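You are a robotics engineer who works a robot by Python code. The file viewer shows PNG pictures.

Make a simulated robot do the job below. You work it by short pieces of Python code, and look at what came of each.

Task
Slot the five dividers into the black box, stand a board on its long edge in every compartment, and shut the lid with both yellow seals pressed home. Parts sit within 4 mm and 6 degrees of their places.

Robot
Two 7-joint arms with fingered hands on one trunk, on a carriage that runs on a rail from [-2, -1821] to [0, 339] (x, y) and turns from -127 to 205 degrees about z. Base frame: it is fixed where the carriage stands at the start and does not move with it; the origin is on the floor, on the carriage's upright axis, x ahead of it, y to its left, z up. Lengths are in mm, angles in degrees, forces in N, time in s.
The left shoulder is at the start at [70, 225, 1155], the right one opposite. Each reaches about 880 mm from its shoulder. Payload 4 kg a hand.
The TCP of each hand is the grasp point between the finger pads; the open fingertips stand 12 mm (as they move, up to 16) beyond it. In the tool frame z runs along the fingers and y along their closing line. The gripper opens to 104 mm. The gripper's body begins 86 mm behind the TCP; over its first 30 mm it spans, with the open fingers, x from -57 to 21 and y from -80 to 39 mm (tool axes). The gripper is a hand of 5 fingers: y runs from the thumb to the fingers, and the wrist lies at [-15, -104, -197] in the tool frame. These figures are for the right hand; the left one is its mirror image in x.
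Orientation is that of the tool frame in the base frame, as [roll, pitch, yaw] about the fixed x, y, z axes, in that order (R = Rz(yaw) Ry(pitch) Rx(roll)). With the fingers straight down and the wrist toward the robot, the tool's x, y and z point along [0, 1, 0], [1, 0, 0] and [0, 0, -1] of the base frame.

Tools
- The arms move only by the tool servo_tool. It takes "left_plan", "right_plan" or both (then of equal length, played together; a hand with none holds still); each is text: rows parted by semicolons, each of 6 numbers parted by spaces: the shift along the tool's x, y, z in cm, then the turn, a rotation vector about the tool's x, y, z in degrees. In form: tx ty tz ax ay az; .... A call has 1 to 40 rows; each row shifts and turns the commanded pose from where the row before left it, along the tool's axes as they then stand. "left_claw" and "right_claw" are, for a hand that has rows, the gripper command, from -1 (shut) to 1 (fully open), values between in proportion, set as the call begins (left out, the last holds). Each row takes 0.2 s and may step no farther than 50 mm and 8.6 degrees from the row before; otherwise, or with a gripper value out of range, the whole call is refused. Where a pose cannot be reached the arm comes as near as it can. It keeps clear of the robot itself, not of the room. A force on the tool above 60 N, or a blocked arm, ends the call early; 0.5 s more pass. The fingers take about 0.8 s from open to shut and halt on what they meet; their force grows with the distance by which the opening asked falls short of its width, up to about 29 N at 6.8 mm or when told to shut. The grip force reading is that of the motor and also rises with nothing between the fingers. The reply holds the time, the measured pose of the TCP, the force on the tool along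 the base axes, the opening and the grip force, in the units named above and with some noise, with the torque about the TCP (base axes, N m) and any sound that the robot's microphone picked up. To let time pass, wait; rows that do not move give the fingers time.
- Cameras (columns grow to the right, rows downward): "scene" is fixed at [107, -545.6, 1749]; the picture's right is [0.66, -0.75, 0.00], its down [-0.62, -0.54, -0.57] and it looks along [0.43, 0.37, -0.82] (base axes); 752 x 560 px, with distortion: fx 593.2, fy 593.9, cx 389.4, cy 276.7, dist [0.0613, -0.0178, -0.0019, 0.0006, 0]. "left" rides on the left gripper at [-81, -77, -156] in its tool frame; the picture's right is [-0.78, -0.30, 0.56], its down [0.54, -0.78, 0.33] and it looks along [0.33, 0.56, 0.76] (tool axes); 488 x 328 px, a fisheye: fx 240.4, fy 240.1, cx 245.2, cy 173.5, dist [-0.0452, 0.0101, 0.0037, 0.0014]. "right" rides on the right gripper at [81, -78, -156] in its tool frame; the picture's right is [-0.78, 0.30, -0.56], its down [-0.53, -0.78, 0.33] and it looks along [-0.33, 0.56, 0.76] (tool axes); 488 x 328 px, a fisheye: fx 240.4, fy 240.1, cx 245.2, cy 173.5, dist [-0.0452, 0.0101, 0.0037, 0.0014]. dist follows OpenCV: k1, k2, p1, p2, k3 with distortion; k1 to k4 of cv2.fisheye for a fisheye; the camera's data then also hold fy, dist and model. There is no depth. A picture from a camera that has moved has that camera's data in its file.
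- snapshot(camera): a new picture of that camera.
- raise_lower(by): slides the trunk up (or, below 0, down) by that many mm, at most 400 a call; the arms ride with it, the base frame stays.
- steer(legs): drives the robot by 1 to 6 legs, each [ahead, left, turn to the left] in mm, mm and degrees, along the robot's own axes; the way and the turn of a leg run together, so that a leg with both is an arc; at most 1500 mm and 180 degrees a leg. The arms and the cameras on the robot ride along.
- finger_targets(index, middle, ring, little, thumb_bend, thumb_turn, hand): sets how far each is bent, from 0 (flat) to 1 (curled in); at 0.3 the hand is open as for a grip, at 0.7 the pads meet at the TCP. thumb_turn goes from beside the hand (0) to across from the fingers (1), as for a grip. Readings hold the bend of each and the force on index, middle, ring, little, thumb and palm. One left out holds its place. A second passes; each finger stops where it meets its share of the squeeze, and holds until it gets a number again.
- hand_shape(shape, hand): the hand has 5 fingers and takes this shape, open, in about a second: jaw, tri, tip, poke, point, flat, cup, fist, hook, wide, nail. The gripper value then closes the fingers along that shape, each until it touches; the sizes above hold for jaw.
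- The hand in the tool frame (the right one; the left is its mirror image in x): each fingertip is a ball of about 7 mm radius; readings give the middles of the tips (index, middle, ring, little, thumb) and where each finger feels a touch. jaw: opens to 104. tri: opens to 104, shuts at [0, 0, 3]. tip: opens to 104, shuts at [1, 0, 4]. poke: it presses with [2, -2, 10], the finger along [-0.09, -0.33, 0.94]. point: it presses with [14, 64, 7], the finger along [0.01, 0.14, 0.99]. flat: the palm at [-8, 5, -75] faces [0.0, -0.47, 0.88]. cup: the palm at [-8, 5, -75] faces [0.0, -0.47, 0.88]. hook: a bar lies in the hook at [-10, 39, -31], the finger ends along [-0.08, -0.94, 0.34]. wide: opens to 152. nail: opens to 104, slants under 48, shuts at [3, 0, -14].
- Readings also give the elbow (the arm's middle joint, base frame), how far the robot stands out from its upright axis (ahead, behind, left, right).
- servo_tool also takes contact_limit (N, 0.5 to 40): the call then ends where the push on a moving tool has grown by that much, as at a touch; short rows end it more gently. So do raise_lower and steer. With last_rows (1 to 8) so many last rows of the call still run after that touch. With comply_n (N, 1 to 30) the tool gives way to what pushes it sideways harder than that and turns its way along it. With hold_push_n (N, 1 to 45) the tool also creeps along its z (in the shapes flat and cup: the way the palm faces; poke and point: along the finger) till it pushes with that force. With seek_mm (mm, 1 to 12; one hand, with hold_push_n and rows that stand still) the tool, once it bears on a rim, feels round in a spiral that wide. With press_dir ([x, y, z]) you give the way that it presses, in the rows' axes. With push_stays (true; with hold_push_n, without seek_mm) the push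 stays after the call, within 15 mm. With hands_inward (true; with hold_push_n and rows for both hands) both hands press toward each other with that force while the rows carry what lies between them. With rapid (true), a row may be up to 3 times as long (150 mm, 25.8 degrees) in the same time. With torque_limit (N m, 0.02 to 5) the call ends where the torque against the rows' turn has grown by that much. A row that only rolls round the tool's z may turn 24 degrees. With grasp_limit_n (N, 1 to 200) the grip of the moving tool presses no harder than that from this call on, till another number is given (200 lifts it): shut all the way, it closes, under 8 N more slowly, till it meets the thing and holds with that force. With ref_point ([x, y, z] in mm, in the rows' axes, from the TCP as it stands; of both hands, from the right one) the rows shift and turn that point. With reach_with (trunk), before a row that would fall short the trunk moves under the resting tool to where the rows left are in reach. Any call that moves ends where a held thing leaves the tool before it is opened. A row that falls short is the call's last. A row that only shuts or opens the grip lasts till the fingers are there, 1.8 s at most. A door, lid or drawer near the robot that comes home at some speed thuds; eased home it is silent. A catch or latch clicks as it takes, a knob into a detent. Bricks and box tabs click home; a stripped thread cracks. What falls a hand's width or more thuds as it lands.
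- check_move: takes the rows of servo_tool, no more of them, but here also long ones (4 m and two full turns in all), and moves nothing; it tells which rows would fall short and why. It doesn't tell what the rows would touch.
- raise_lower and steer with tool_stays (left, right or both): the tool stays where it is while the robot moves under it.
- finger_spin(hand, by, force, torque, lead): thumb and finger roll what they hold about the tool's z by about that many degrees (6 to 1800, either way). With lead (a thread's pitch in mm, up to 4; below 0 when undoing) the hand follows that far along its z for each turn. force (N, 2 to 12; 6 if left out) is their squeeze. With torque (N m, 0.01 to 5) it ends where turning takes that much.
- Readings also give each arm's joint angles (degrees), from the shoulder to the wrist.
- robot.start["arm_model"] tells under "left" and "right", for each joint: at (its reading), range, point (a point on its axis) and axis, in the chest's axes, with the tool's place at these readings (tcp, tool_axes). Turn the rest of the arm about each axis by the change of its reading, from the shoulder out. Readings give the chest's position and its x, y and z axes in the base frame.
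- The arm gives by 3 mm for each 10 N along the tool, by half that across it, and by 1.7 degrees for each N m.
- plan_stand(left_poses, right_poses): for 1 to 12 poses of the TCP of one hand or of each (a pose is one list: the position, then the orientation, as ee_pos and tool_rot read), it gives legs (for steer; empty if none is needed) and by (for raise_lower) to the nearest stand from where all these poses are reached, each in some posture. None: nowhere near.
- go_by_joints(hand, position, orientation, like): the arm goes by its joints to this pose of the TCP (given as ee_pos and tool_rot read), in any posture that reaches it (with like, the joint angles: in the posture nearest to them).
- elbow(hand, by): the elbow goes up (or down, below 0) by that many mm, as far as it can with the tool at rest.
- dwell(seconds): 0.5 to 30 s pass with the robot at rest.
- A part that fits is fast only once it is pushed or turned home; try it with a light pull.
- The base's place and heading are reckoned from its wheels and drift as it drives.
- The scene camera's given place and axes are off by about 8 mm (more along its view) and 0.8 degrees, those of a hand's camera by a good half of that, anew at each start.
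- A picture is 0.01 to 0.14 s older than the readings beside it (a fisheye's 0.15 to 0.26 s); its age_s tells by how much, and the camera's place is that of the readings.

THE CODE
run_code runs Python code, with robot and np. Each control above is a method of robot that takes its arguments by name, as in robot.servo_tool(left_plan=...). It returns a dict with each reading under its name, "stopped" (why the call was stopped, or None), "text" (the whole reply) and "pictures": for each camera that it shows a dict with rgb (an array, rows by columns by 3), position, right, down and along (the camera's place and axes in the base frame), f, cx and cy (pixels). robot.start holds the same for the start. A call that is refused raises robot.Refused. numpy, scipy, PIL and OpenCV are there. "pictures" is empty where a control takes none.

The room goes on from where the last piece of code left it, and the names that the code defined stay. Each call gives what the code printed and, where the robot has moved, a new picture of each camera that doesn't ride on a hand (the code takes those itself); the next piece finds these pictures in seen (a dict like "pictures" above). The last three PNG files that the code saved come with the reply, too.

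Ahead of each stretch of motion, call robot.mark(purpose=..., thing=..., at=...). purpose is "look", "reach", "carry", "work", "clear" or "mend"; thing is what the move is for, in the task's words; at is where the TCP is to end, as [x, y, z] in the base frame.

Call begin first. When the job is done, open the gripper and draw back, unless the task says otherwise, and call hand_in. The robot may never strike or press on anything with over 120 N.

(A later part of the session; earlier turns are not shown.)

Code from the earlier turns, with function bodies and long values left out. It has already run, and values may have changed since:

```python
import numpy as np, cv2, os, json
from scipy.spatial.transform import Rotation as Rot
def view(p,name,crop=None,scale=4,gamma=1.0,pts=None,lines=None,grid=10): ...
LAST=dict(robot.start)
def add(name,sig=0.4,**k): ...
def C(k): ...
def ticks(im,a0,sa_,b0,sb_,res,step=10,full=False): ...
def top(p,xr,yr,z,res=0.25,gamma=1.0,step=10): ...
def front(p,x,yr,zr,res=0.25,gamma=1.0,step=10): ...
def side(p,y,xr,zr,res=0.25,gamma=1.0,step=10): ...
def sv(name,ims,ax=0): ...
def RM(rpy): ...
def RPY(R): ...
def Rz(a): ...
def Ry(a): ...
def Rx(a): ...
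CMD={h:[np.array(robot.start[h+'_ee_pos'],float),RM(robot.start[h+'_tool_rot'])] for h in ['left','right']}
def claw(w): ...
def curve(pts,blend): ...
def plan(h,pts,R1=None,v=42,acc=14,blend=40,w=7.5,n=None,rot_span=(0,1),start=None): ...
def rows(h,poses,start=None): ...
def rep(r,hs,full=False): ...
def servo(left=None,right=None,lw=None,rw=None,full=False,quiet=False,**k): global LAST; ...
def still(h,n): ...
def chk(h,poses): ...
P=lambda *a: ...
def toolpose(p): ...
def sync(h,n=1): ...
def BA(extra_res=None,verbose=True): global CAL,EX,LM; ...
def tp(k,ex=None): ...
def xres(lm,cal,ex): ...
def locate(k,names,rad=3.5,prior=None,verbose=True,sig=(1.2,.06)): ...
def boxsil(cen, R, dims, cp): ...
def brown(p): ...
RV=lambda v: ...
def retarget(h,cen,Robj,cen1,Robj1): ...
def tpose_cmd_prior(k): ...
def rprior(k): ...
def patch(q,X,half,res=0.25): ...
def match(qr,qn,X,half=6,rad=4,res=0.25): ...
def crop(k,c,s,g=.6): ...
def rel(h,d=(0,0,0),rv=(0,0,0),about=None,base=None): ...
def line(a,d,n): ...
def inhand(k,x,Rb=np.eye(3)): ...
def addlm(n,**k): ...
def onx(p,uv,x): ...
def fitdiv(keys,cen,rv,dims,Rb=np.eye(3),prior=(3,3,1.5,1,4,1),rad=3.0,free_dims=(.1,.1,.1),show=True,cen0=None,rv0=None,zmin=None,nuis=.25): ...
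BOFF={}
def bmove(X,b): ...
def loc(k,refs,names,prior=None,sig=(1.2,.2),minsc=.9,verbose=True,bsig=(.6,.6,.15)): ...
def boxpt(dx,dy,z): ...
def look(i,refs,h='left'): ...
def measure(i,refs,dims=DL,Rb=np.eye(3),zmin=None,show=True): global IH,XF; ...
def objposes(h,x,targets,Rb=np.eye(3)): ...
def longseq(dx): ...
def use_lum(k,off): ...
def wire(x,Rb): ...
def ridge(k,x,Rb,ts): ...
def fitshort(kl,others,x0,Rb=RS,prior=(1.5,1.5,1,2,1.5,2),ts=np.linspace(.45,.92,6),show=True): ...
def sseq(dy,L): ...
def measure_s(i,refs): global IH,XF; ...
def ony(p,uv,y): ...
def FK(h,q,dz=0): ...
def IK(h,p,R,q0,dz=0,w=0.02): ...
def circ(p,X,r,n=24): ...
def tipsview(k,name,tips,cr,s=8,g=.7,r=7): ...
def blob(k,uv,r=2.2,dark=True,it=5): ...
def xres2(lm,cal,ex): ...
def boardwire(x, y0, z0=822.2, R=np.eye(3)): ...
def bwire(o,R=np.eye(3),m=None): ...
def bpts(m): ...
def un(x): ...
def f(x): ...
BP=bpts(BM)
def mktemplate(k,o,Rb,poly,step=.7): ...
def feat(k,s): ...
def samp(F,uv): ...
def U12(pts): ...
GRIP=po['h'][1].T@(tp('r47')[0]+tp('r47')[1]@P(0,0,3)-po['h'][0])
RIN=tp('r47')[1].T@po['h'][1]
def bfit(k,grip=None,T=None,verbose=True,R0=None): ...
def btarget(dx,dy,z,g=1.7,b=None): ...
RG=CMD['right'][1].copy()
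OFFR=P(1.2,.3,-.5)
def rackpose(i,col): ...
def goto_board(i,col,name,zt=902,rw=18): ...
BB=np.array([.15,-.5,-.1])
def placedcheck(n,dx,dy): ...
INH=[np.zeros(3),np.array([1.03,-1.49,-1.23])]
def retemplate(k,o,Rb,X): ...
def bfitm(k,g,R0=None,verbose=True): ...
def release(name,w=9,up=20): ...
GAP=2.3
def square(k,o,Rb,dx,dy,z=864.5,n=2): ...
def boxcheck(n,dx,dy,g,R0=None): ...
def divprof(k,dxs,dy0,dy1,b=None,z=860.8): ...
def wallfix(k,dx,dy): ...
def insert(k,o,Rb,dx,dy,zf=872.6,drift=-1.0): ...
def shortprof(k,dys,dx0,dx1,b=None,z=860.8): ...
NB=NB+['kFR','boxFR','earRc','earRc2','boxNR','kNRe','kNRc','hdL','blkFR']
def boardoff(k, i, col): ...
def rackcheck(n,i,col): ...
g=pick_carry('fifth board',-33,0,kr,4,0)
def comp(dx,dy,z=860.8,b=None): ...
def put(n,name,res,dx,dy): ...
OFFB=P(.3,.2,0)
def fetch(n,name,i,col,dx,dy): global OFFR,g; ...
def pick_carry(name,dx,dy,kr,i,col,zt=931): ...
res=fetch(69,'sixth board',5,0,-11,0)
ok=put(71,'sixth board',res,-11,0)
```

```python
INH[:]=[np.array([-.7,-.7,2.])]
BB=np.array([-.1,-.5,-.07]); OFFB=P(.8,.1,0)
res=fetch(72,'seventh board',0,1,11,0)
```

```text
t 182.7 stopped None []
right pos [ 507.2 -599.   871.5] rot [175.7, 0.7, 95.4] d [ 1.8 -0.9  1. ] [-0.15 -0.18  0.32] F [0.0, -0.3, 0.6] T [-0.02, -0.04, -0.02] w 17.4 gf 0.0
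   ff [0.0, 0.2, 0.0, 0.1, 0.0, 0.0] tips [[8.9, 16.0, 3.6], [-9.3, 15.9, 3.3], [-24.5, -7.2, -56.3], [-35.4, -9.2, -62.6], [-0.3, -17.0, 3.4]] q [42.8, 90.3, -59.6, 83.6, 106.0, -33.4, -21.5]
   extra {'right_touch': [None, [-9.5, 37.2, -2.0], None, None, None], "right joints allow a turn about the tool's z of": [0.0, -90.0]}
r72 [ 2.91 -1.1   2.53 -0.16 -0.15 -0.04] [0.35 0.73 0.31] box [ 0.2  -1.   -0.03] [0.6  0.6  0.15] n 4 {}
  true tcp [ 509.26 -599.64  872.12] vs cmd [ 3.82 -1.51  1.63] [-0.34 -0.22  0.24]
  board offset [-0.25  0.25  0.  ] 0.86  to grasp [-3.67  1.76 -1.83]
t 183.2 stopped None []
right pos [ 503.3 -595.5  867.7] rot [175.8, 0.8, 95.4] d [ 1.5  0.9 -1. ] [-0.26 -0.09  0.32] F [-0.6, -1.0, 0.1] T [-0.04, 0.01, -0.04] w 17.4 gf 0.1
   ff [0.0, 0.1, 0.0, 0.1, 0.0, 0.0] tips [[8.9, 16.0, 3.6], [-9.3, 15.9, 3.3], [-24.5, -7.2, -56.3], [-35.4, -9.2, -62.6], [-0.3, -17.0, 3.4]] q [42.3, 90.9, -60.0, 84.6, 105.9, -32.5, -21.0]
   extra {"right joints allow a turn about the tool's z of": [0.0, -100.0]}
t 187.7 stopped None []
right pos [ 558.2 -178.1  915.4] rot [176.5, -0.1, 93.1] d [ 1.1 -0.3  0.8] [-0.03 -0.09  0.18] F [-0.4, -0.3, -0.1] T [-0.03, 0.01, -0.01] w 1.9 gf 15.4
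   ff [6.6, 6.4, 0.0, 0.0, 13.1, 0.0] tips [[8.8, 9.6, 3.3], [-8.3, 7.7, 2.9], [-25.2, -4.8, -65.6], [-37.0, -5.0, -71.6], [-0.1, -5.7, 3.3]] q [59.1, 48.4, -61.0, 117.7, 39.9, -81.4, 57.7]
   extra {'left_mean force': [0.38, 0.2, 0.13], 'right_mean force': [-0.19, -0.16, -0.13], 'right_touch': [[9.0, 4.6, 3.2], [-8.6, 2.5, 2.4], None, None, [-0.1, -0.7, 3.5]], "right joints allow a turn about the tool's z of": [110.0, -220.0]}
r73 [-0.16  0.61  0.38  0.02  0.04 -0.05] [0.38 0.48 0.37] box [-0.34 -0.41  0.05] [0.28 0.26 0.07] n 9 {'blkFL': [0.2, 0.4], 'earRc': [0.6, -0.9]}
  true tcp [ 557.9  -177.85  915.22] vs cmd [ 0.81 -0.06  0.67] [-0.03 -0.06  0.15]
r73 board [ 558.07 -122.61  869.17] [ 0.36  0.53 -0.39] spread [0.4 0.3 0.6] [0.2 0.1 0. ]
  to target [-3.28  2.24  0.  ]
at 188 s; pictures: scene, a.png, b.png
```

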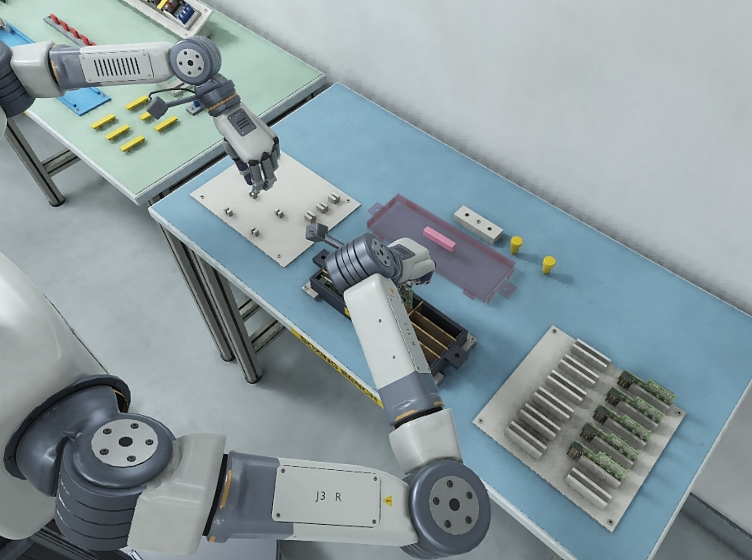

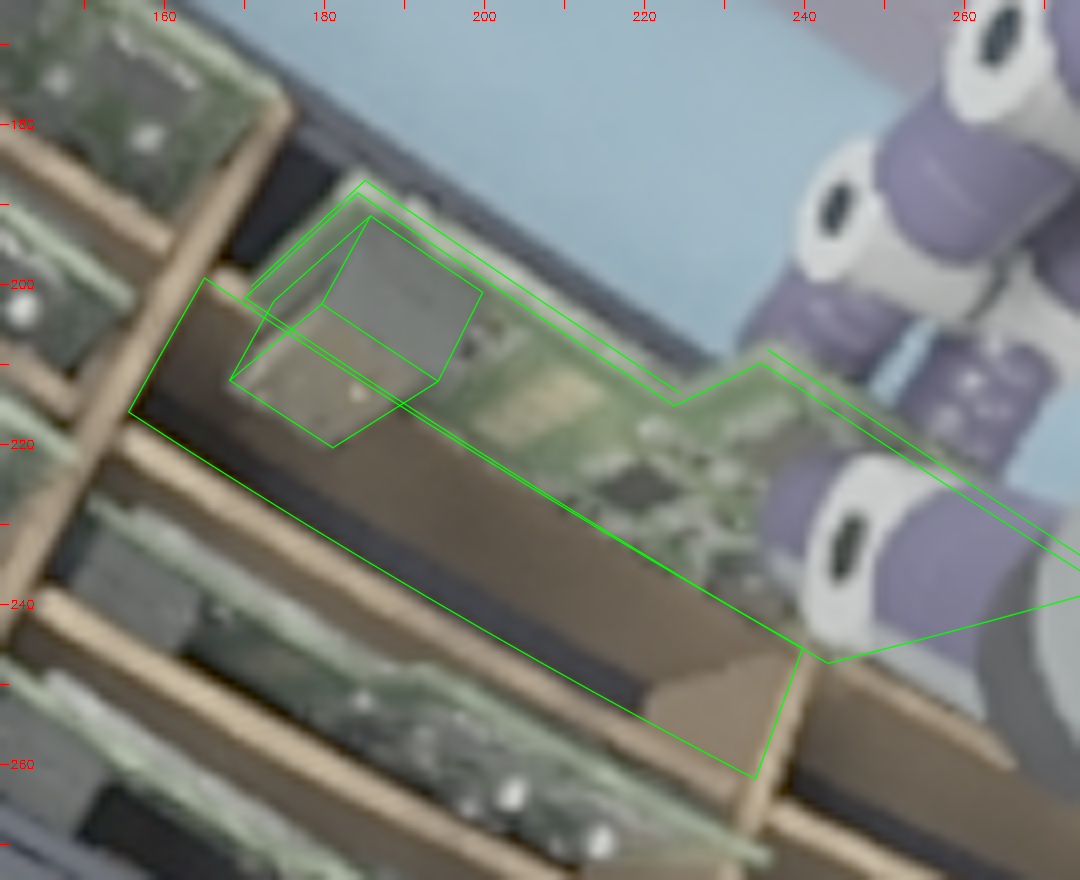

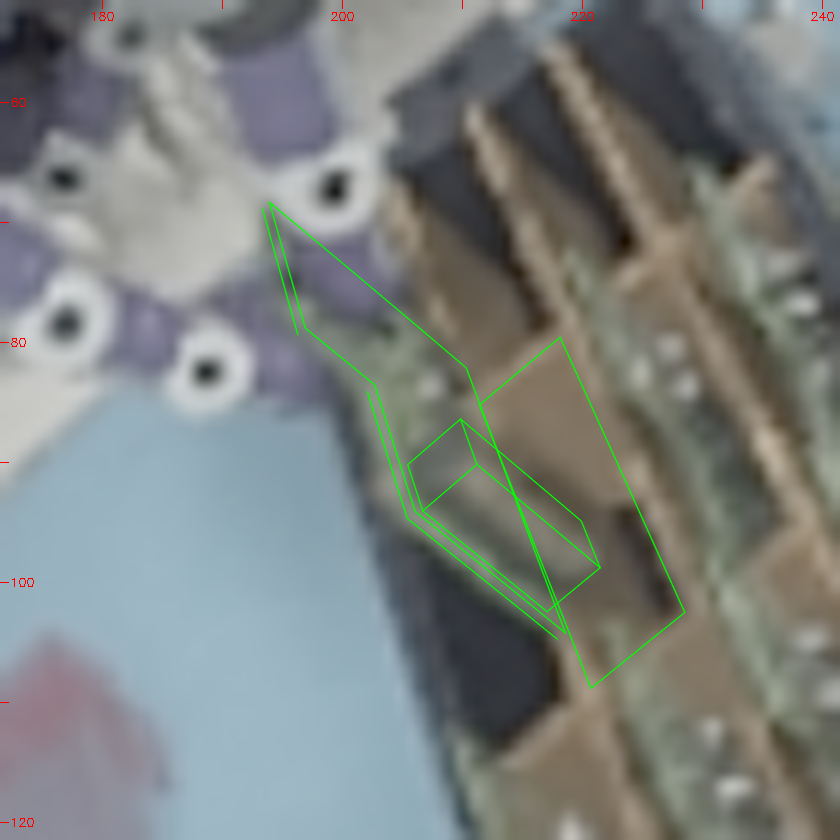

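```python
def pinchoff():
    f=np.array(LAST['right_fingertips']); return ((f[0,1]+f[1,1])/2+f[4,1])/2-.25
print(pinchoff())
o,Rb=bfitm('r73',g-P(pinchoff(),0,0),res[2])
o=(o+res[1])/2
ok=put(74,'seventh board',('r73',o,Rb),11,0); print(ok)
```

```text
1.225
r73 board [ 558.07 -122.61  869.16] [ 0.36  0.53 -0.39] spread [0.4 0.3 0.6] [0.2 0.1 0. ]
  wall offset -0.9
t 189.4 stopped stopped in row 6 (right hand): the force on the tool changed by as much as was asked; the commanded pose now lies on the row's line, as far along as the tool got []
right pos [ 552.6 -175.5  901.9] rot [175.9, 0.0, 93.6] d [ 0.9 -0.2 29.8] [0.26 0.24 0.12] F [0.6, -0.4, 0.1] T [-0.01, -0.03, 0.0] w 1.5 gf 14.8
   ff [5.9, 6.7, 0.0, 0.0, 13.6, 0.0] tips [[8.8, 7.9, 3.2], [-7.5, 8.1, 2.8], [-25.6, -3.7, -66.3], [-37.0, -5.0, -71.6], [-1.5, -5.5, 1.3]] q [57.0, 48.6, -61.6, 118.6, 37.3, -80.0, 58.5]
   extra {'right_touch': [[9.2, 2.4, 3.2], [-7.9, 2.9, 2.9], None, None, [-0.5, -1.6, 3.3]], "right joints allow a turn about the tool's z of": [110.0, -220.0], 'stopped in row 6 (right hand)': "the force on the tool changed by as much as was asked; the commanded pose now lies on the row's line, as far along as the tool got"}
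False
at 189 s; pictures: scene
```

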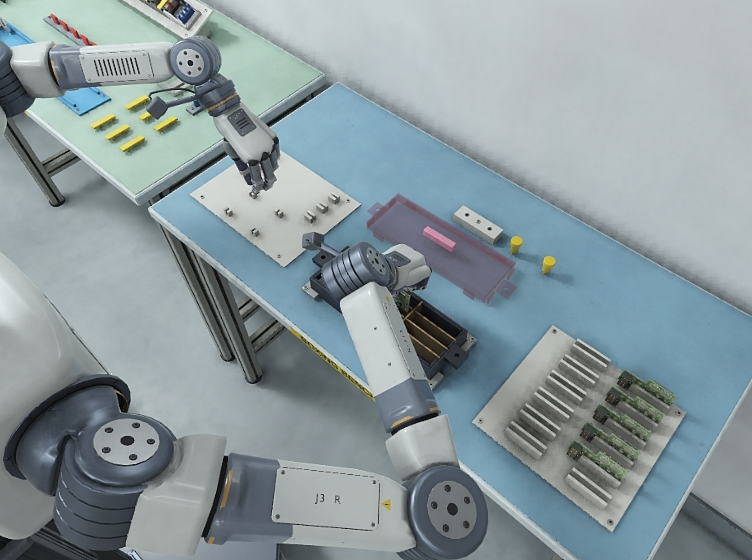

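```python
res=boxcheck(74,11,0,g,np.eye(3))
k,o,Rb=res
print(divprof('r74',(-22,0,22),22,40),divprof('r73',(-22,0,22),22,40),divprof('r73',(0,),-10,15),shortprof('r74',(45.5,),-19,-3),shortprof('r74',(45.5,),25,40))
print({n:(o+Rb@BP[n]).round(1).tolist() for n in ('bot','fb','cFBL','cFBR')}, np.round(comp(11,0,b=BOFF[k])[:4],1))
view(C(k),'c.png',crop=(140,165,275,275),scale=10,gamma=.55)
```

```text
r74 [ 0.75  1.27  2.1   0.08  0.09 -0.03] [0.31 0.45 0.35] box [-0.47 -0.03  0.08] [0.26 0.25 0.07] n 11 {'kFL': [2.1, -1.3], 'earRc': [0.6, -1.0]}
  true tcp [ 553.47 -174.62  901.35] vs cmd [ 0.87  0.88 -0.55] [-0.01  0.01  0.02]
r74 board [ 549.17 -118.03  858.26] [1.8  1.1  2.88] spread [1.1 0.7 1.5] [0.2 0.3 0.4]
  to target [ 5.46 -1.95  0.  ]
[(np.float64(-23.7), np.float64(-20.6)), (np.float64(-2.4), np.float64(0.9)), (np.float64(22.2), np.float64(25.2))] [(np.float64(-23.8), np.float64(-20.7)), (np.float64(-2.5), np.float64(0.7)), (np.float64(19.7), np.float64(23.0))] [(np.float64(-2.5), np.float64(0.6))] [(45.1, 48.3)] [(45.0, 48.1)]
{'bot': [549.2, -118.0, 858.3], 'fb': [552.6, -201.8, 855.6], 'cFBL': [537.8, -121.2, 862.0], 'cFBR': [538.4, -134.7, 861.6]} [[ 541.  -206.1  860.8]
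 [ 560.  -206.1  860.8]
 [ 559.7 -117.9  860.8]
 [ 540.7 -117.9  860.8]]
at 189 s; pictures: a.png, b.png, c.png
```

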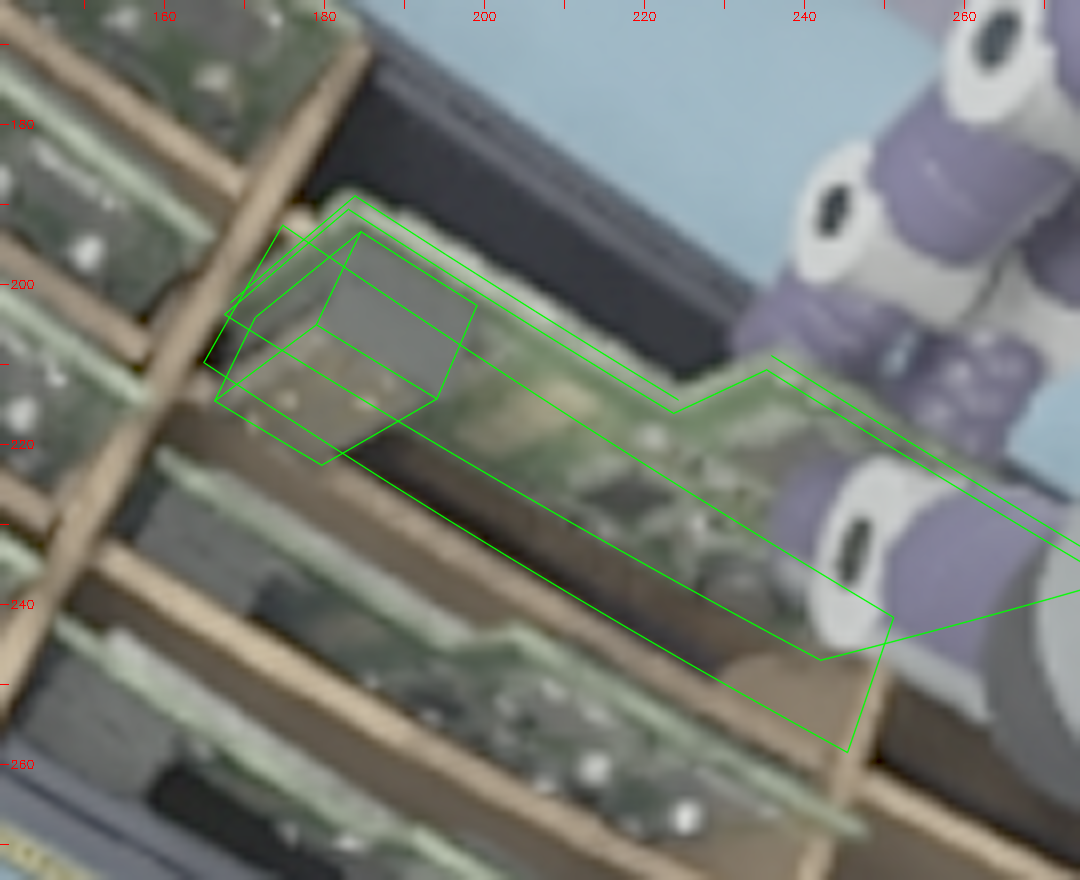

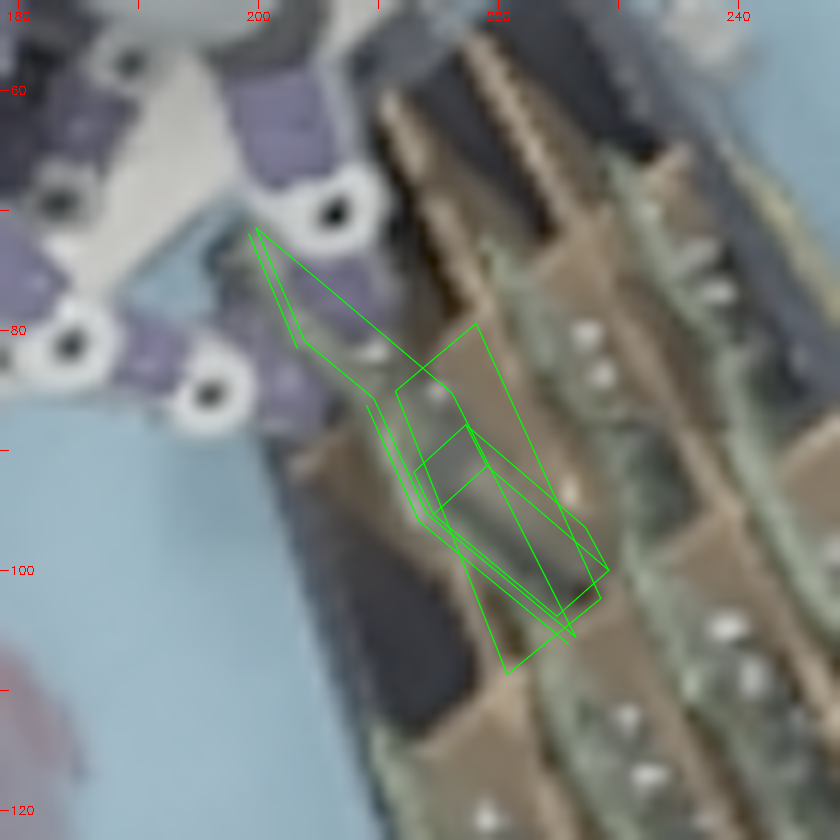

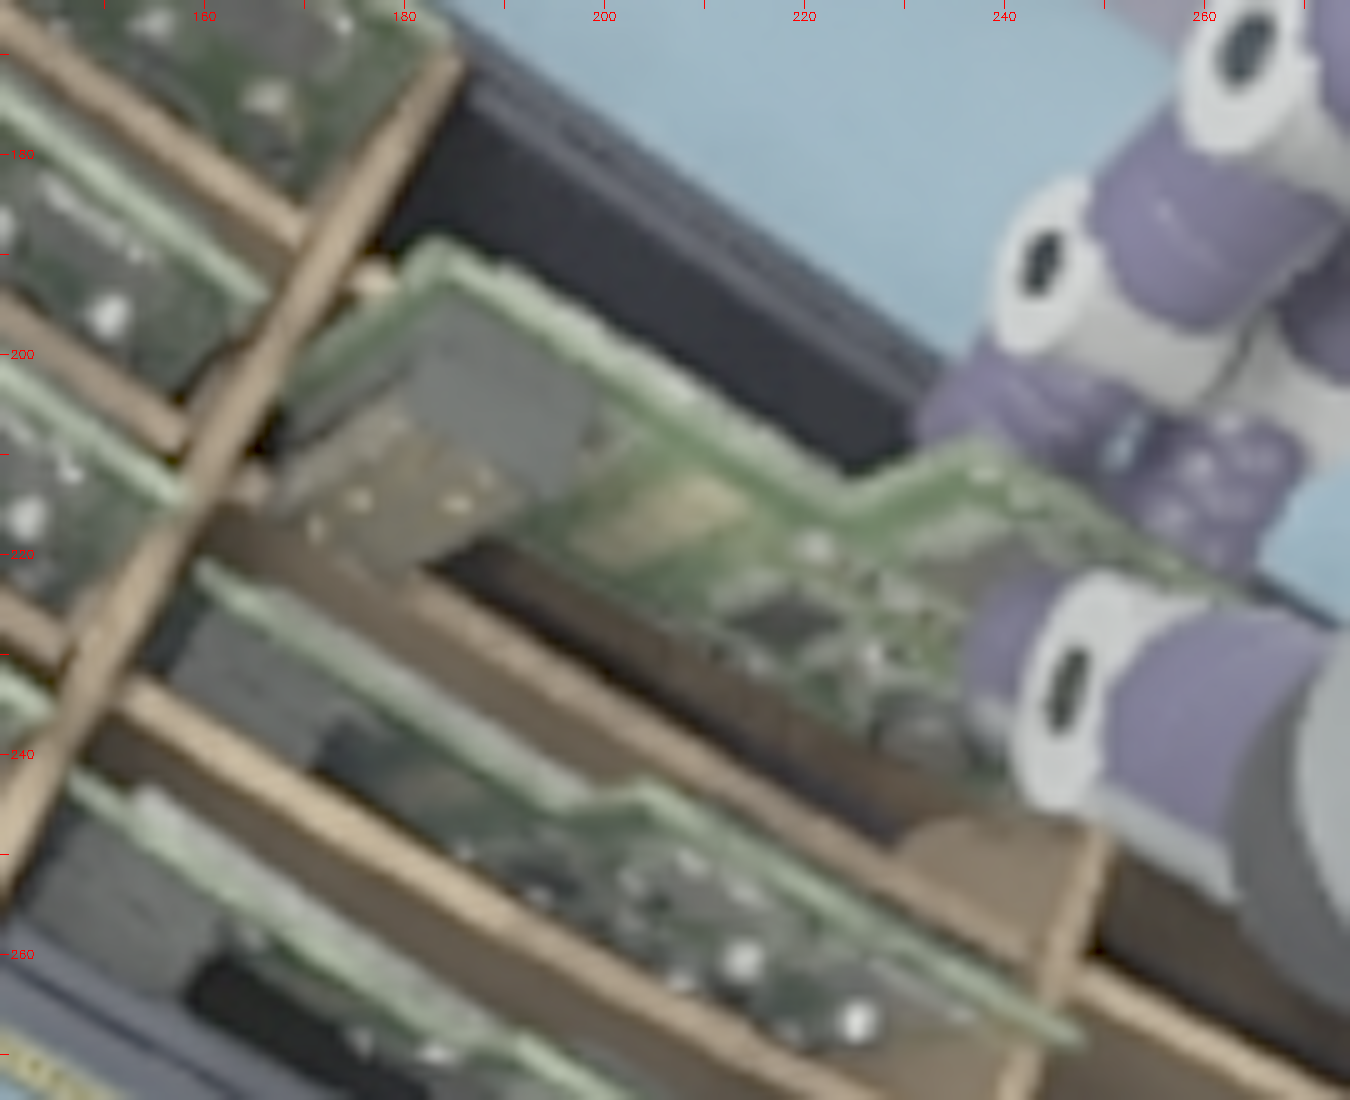

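```python
GAP=2.7
robot.mark(purpose='mend',thing='seventh board',at=[556,-176,909])
a=rel('right',(.5,0,4)); b=rel('right',(2.6,-.8,7),rv=(0,0,-2.5))
r=servo(right=[a,b,b,b])
res=boxcheck(75,11,0,g,np.eye(3))
print(divprof('r75',(-22,0,22),22,40),shortprof('r75',(45.5,),-19,-3),shortprof('r75',(45.5,),25,40))
```

```text
t 190.4 stopped None []
right pos [ 556.  -176.4  909.4] rot [175.5, 0.2, 91.2] d [ 0.8 -0.1  0.5] [-0.19 -0.4   0.1 ] F [0.5, 0.0, 0.0] T [-0.02, -0.01, 0.0] w 0.9 gf 10.6
   ff [3.8, 4.9, 0.1, 0.0, 9.3, 0.1] tips [[8.8, 7.9, 3.2], [-7.7, 7.3, 3.4], [-25.6, -3.7, -66.3], [-37.0, -5.0, -71.6], [-1.1, -6.6, 2.5]] q [57.7, 47.8, -61.4, 118.5, 36.6, -82.4, 60.3]
   extra {'left_mean force': [0.06, -0.03, 0.08], 'right_mean force': [0.05, 0.5, -0.42], 'right_touch': [[9.6, 2.7, 2.7], [-8.3, 1.8, 3.2], None, None, [-1.2, -2.5, 3.8]], "right joints allow a turn about the tool's z of": [110.0, -220.0]}
r75 [0.77 0.21 1.19 0.04 0.14 0.11] [0.33 0.47 0.37] box [-0.2  -0.12  0.14] [0.27 0.25 0.07] n 11 {'kFL': [1.4, -1.1], 'earRc': [0.3, -1.2]}
  true tcp [ 556.26 -176.11  907.91] vs cmd [ 1.06  0.19 -0.99] [-0.18 -0.14  0.28]
r75 board [ 558.35 -120.07  862.53] [ 0.05 -1.28 -2.21] spread [0.3 0.2 0.4] [0. 0. 0.]
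  to target [-3.09  0.02  0.  ]
[(np.float64(-24.0), np.float64(-20.8)), (np.float64(-2.3), np.float64(0.9)), (np.float64(24.8), np.float64(26.0))] [(45.1, 48.1)] [(44.9, 48.0)]
at 190 s; pictures: scene, a.png, b.png
```

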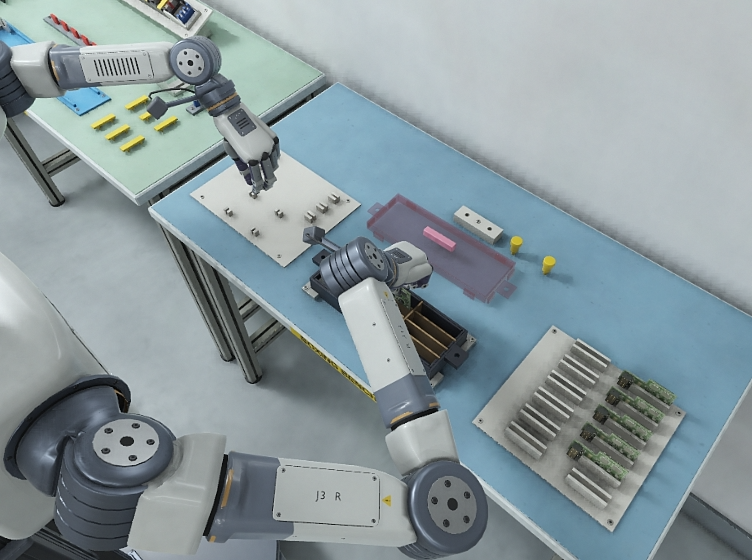

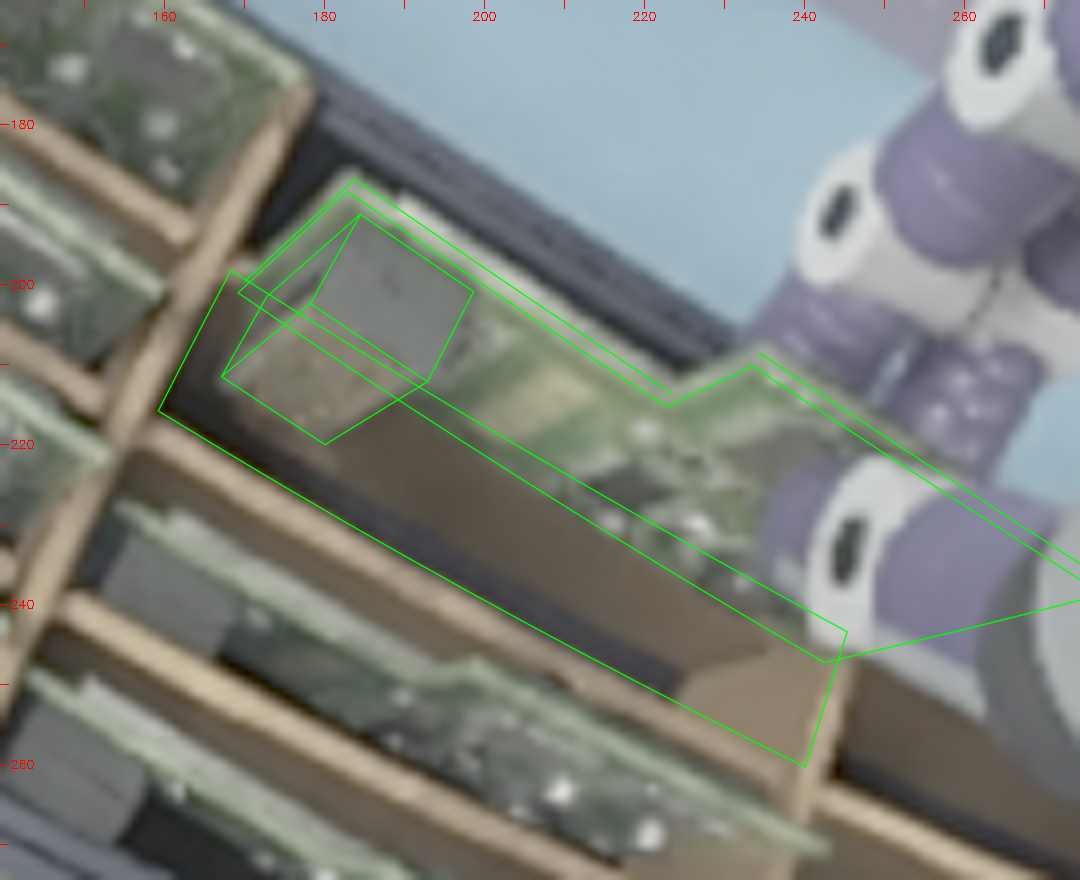

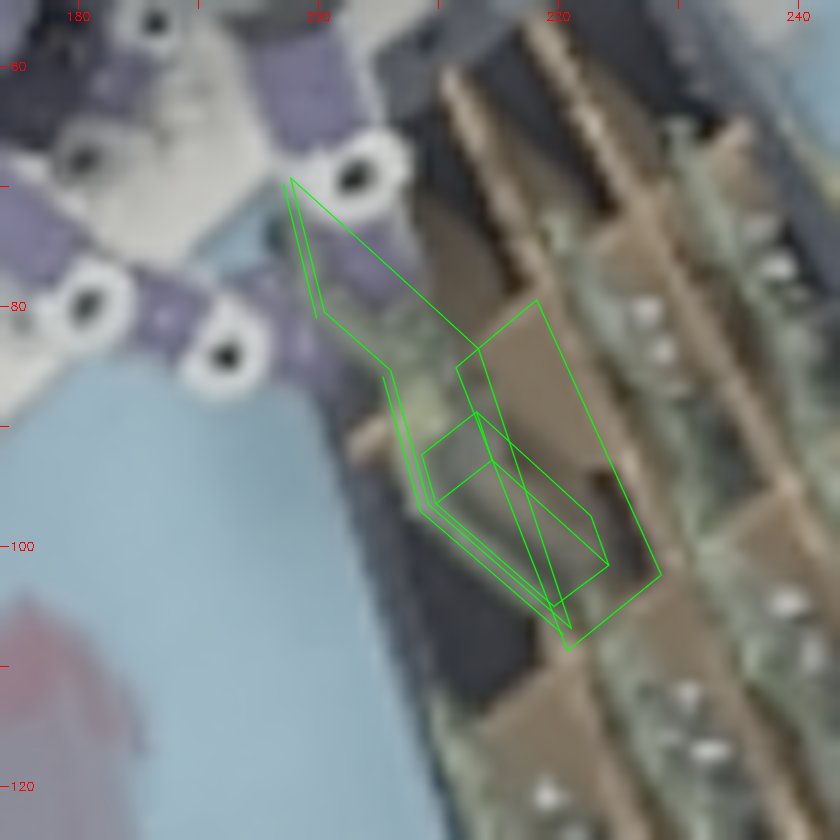

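```python
GAP=2.9
def insert(k,o,Rb,dx,dy,zf=872.6,drift=-1.2):
    o1,R1=btarget(dx,dy,min(o[2],864.5),GAP+wallfix(k,dx,dy),BOFF[k]); R1=RV((0,-.4,0))@R1
    t,R=tp(k); Q=R1@Rb.T; t1=o1+Q@(t-o)
    INH.append(np.degrees(Rot.from_matrix(Rb@(R@RIN).T).as_rotvec()))
    a=(CMD['right'][0]+t1-t,Q@CMD['right'][1]); dz=zf-t1[2]
    ps=[a,(a[0]+P(0,0,-1),a[1])]; ln=line(ps[-1],(0,0,dz+1),8)
    ps+=[(p+P(drift*max(0,j-2)/5,0,0),R_) for j,(p,R_) in enumerate(ln)]
    return servo(right=ps,contact_limit=2.5)
robot.mark(purpose='carry',thing='seventh board',at=[554,-176,873])
ok=put(76,'seventh board',res,11,0); print(ok)
```

```text
wall offset -0.7
t 193.0 stopped None []
right pos [ 553.1 -176.1  872.2] rot [176.3, 0.2, 93.5] d [-0.4  0.2 -1.6] [-0.14 -0.49 -0.07] F [-0.1, -0.1, 1.0] T [0.03, 0.0, -0.01] w 1.7 gf 14.9
   ff [6.3, 5.5, 0.0, 0.0, 12.3, 0.0] tips [[8.8, 7.9, 3.2], [-9.1, 6.6, 3.0], [-25.6, -3.7, -66.3], [-37.0, -5.0, -71.6], [-0.4, -6.2, 3.1]] q [53.9, 48.3, -62.7, 117.0, 34.2, -77.3, 58.8]
   extra {'right_touch': [[9.4, 4.1, 2.4], [-9.2, 2.3, 3.7], None, None, [0.1, -1.8, 2.7]], "right joints allow a turn about the tool's z of": [110.0, -220.0]}
t 195.1 stopped None []
right pos [ 553.2 -176.   892.8] rot [176.3, 0.2, 93.5] d [-0.3  0.3 -1. ] [-0.14 -0.49 -0.07] F [-0.2, 0.6, -0.2] T [0.03, 0.02, -0.01] w 9.9 gf 0.0
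   ff [0.1, 0.0, 0.1, 0.0, 0.1, 0.1] tips [[9.5, 10.9, 2.8], [-9.2, 10.9, 3.0], [-25.1, -5.7, -57.9], [-36.5, -7.5, -65.2], [0.1, -12.2, 3.1]] q [55.7, 48.4, -61.3, 118.1, 36.5, -79.6, 58.2]
   extra {"right joints allow a turn about the tool's z of": [110.0, -220.0]}
[-0.28 -0.09  0.07]
True
at 195 s; pictures: scene, a.png, b.png
```

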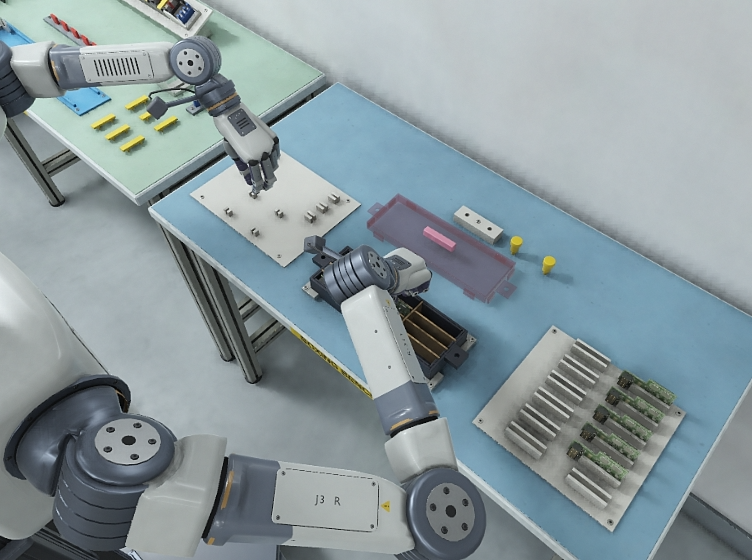

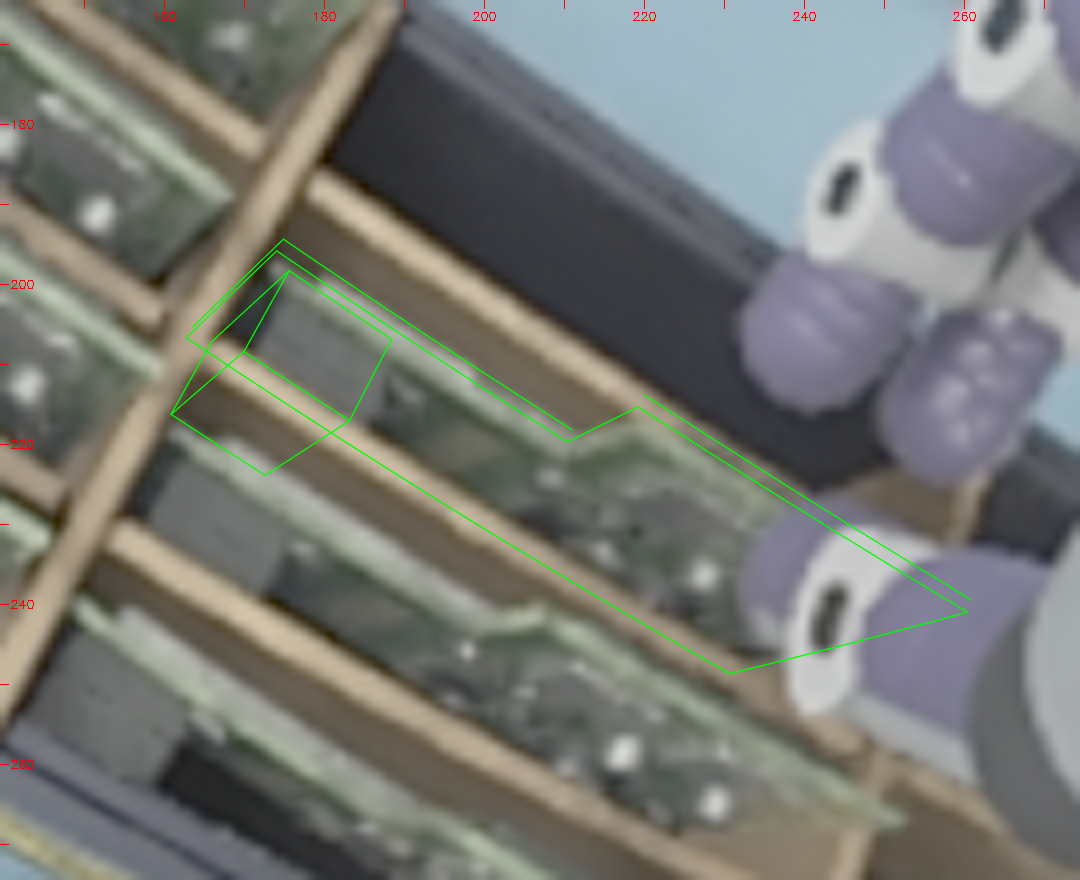

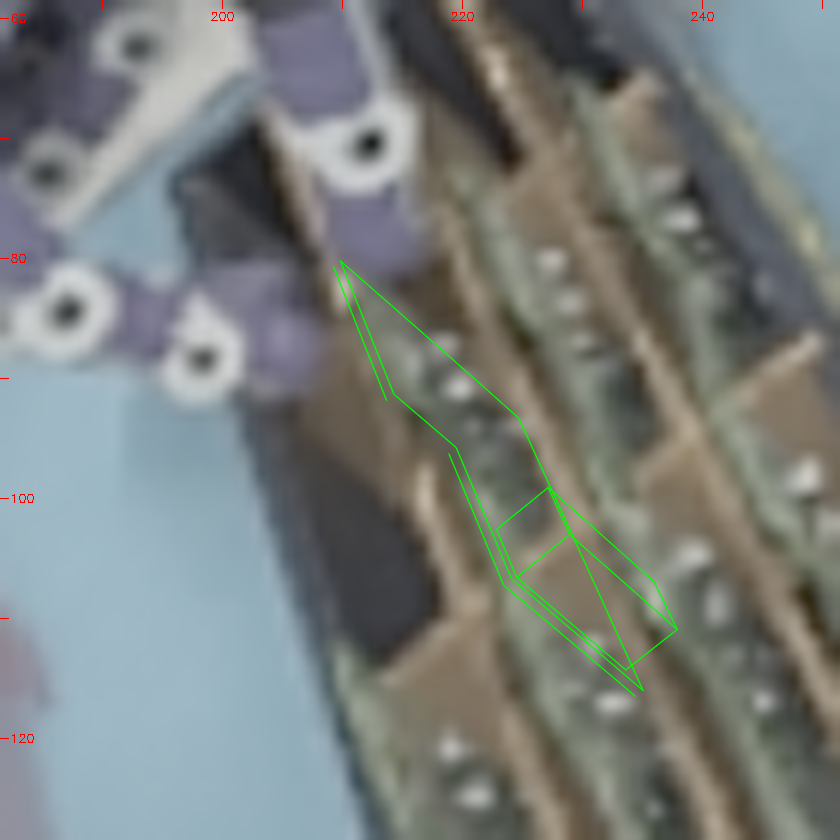

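```python
INH[:]=[np.array([-.4,-.5,2.])]
def goto_board(i,col,name,zt=902,rw=17):
    g=rackpose(i,col)-OFFR; p0=CMD['right'][0]
    robot.mark(purpose='reach',thing=name,at=[round(float(a),1) for a in g])
    pts=([P(p0[0],p0[1],zt)] if p0[2]<zt-12 else [])+[P(g[0],g[1]+60,zt),P(g[0],g[1],zt),g]
    ps=plan('right',pts,RG,v=46,acc=12,blend=22)
    return servo(right=ps+[ps[-1]]*2,rw=rw)
def fetch(n,name,i,col,dx,dy,off=None):
    global OFFR,g
    OFFR=P(1.8,-.3,0) if off is None else off
    goto_board(i,col,name); kr=rackcheck(n,i,col)
    e=rackpose(i,col)-tp(kr)[0]
    if LAST['stopped'] or np.abs(e).max()>4 or max(LAST['right_finger forces'])>1:
        view(C(kr),'a.png',crop=(145,150,285,275),scale=8,gamma=.7); print('HALT'); return None
    if np.abs(e).max()>2:
        servo(right=[rel('right',e)]); EX[kr][:3]+=e
    g=pick_carry(name,dx,dy,kr,i,col)
    return boxcheck(n+1,dx,dy,g)
OFFB=P(1.2,.1,0)
BREF=['r47','r48','r52','r56','r66','r67','r70','r44','r45','r0']
for n_ in ('kFL','earRc'): NB=[a for a in NB if a!=n_]
NB=list(dict.fromkeys(NB))
res=fetch(77,'eighth board',1,1,33,0)
if res: k=res[0]; print(divprof(k,(-22,0,22),22,40),shortprof(k,(45.5,),3,19))
```

```text
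t 198.5 stopped None []
right pos [ 545.6 -598.9  870.9] rot [175.4, 0.6, 95.3] d [ 1.6 -1.2  0.6] [-0.02 -0.47  0.22] F [0.1, -0.4, -0.3] T [-0.04, -0.02, 0.0] w 17.3 gf 0.0
   ff [0.1, 0.1, 0.1, 0.0, 0.0, 0.0] tips [[9.6, 15.3, 4.2], [-8.7, 15.0, 2.8], [-24.1, -6.9, -55.7], [-36.2, -7.9, -62.1], [-0.7, -16.4, 3.2]] q [43.0, 82.8, -52.9, 76.5, 100.3, -39.3, -20.5]
   extra {'left_mean force': [0.15, 0.23, 0.07], 'right_mean force': [0.08, 0.09, 0.13], "right joints allow a turn about the tool's z of": [170.0, -70.0]}
r77 [ 2.09 -0.34  0.24 -0.07 -0.09 -0.03] [0.55 0.79 0.57] box [ 0.2  -1.   -0.03] [0.6  0.6  0.15] n 3 {}
  true tcp [ 546.62 -599.74  870.38] vs cmd [ 2.57 -1.99  0.09] [-0.04 -0.37  0.15]
  board offset [0.75 0.   0.  ] 0.87  to grasp [-0.02  1.69 -0.09]
t 202.5 stopped None []
right pos [ 581.6 -180.3  914.5] rot [176.1, 0.2, 93.1] d [ 2.3 -0.9 -0.1] [-0.01 -0.31  0.18] F [-0.3, -0.2, 0.4] T [0.0, -0.01, -0.01] w 0.0 gf 14.8
   ff [7.7, 5.9, 0.0, 0.0, 20.5, 0.0] tips [[8.2, 4.6, 5.2], [-8.6, 6.1, 3.0], [-24.4, -5.4, -65.2], [-36.2, -5.8, -71.3], [-1.3, -7.1, 1.5]] q [60.6, 46.9, -61.8, 113.2, 39.9, -79.3, 55.8]
   extra {'left_mean force': [-0.15, -0.07, 0.15], 'right_mean force': [-0.01, 0.01, -0.49], 'right_touch': [[8.2, 1.0, 4.1], [-9.6, 2.6, 3.1], None, None, [-1.5, -4.0, 2.1]], "right joints allow a turn about the tool's z of": [120.0, -210.0]}
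r78 [ 2.21  0.53  0.85 -0.02  0.13  0.05] [0.42 0.46 0.37] box [-0.43 -0.02  0.03] [0.28 0.25 0.07] n 9 {'kFR': [0.6, 2.2]}
  true tcp [ 581.75 -179.66  913.99] vs cmd [ 2.47 -0.22 -0.66] [ 0.13 -0.37  0.12]
r78 board [ 571.02 -123.26  866.18] [-0.64  2.75  5.36] spread [0.3 0.1 0.5] [0.2 0.2 0.2]
  to target [6.29 3.34 0.  ]
[(np.float64(-24.3), np.float64(-21.1)), (np.float64(-2.3), np.float64(0.9)), (np.float64(20.4), np.float64(23.3))] [(43.9, 47.1)]
at 203 s; pictures: scene, a.png, b.png
```

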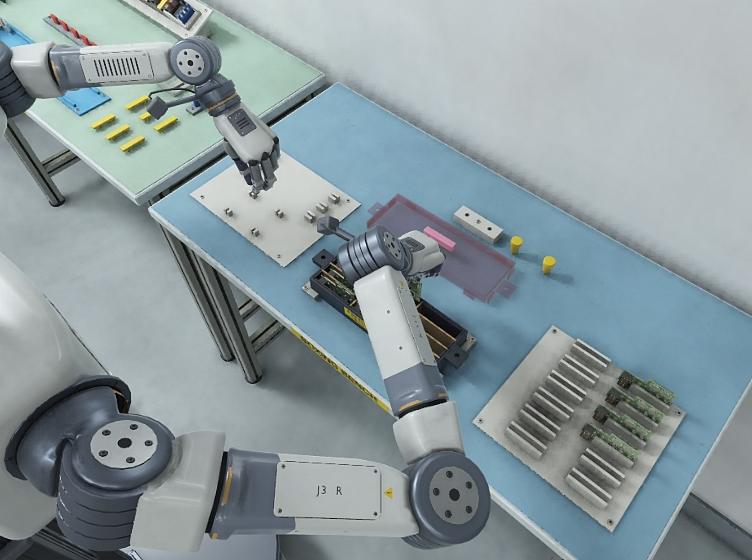

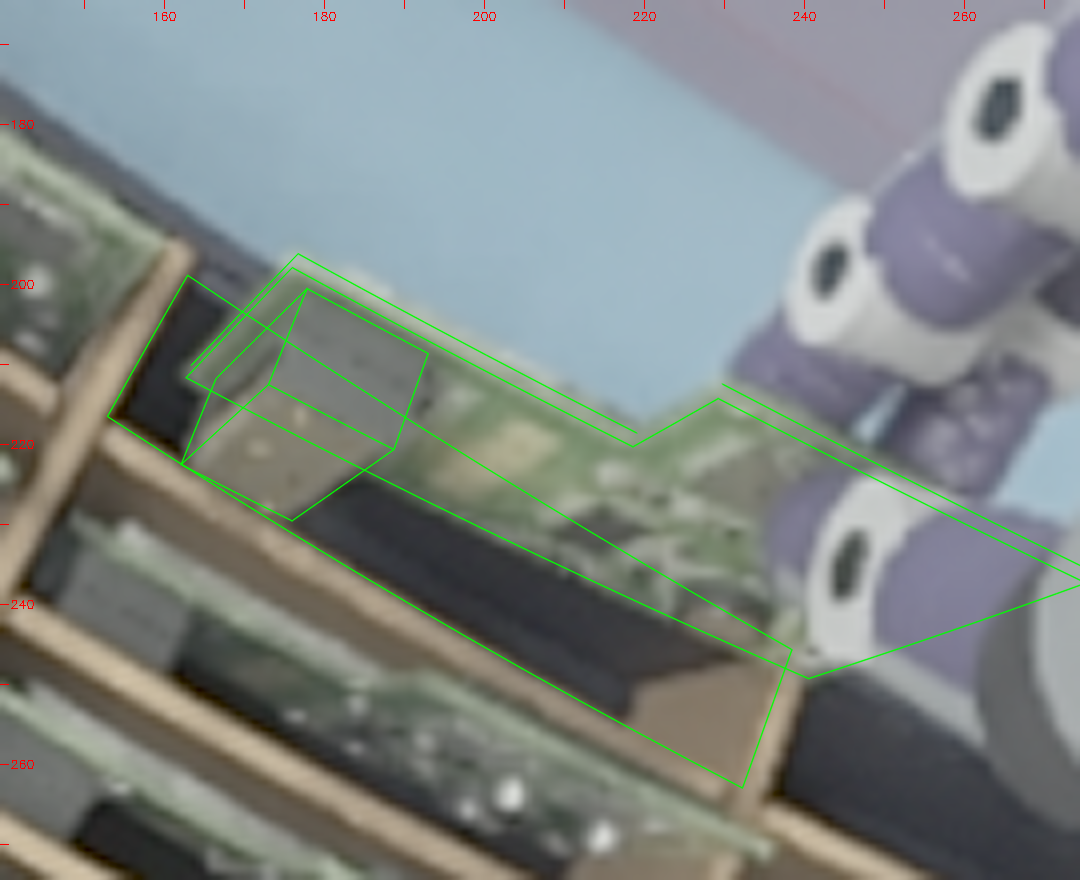

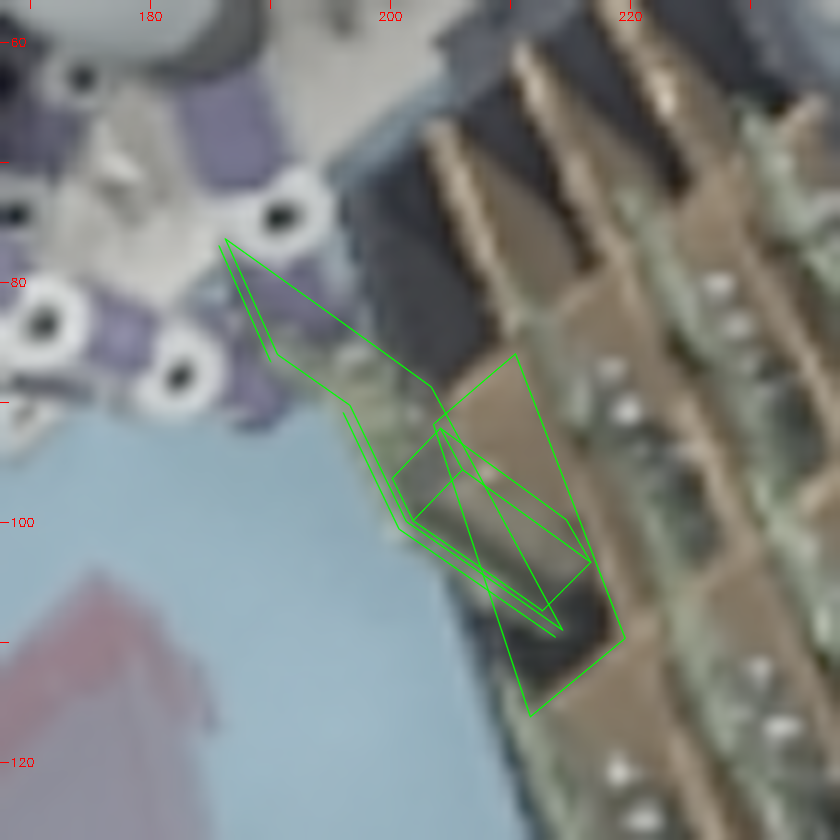

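```python
R1=square(*res,33,0,z=863.5,n=2)
res=boxcheck(79,33,0,g,R1)
k=res[0]; print(divprof(k,(-22,0,22),22,40),shortprof(k,(45.5,),3,19))
```

```text
t 203.5 stopped None []
right pos [ 577.7 -176.1  910.1] rot [173.1, -0.3, 87.9] d [-0.1  1.2 -1.6] [-0.17 -0.15  0.17] F [0.2, 0.5, -0.3] T [-0.01, 0.01, 0.0] w 0.0 gf 14.8
   ff [7.5, 5.9, 0.0, 0.1, 20.4, 0.0] tips [[8.2, 4.6, 5.2], [-8.6, 6.1, 3.0], [-24.4, -5.4, -65.2], [-36.2, -5.8, -71.3], [-1.3, -7.1, 1.5]] q [58.9, 46.0, -62.3, 115.6, 33.2, -82.1, 63.1]
   extra {'left_mean force': [0.27, 0.28, -0.12], 'right_mean force': [0.07, -0.44, -0.05], 'right_touch': [[7.5, 0.8, 4.0], [-9.4, 1.7, 3.2], None, None, [-1.9, -4.0, 2.4]], "right joints allow a turn about the tool's z of": [110.0, -220.0]}
r79 [ 0.96  0.43  1.34  0.06  0.12 -0.01] [0.37 0.43 0.32] box [ 0.2  -0.23  0.06] [0.27 0.23 0.07] n 9 {'blkFL': [0.3, 0.5], 'boxFR': [0.1, -1.4]}
  true tcp [ 579.3  -176.26  910.19] vs cmd [ 1.54  1.01 -1.5 ] [-0.18 -0.16  0.06]
r79 board [ 576.78 -119.29  861.74] [-0.44 -0.24 -0.22] spread [0.8 0.4 0.9] [0.1 0.2 0.3]
  to target [ 1.14 -0.81  0.  ]
[(np.float64(-24.8), np.float64(-21.6)), (np.float64(-2.7), np.float64(0.4)), (np.float64(20.0), np.float64(23.2))] [(44.3, 47.2)]
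at 204 s; pictures: scene, a.png, b.png
```

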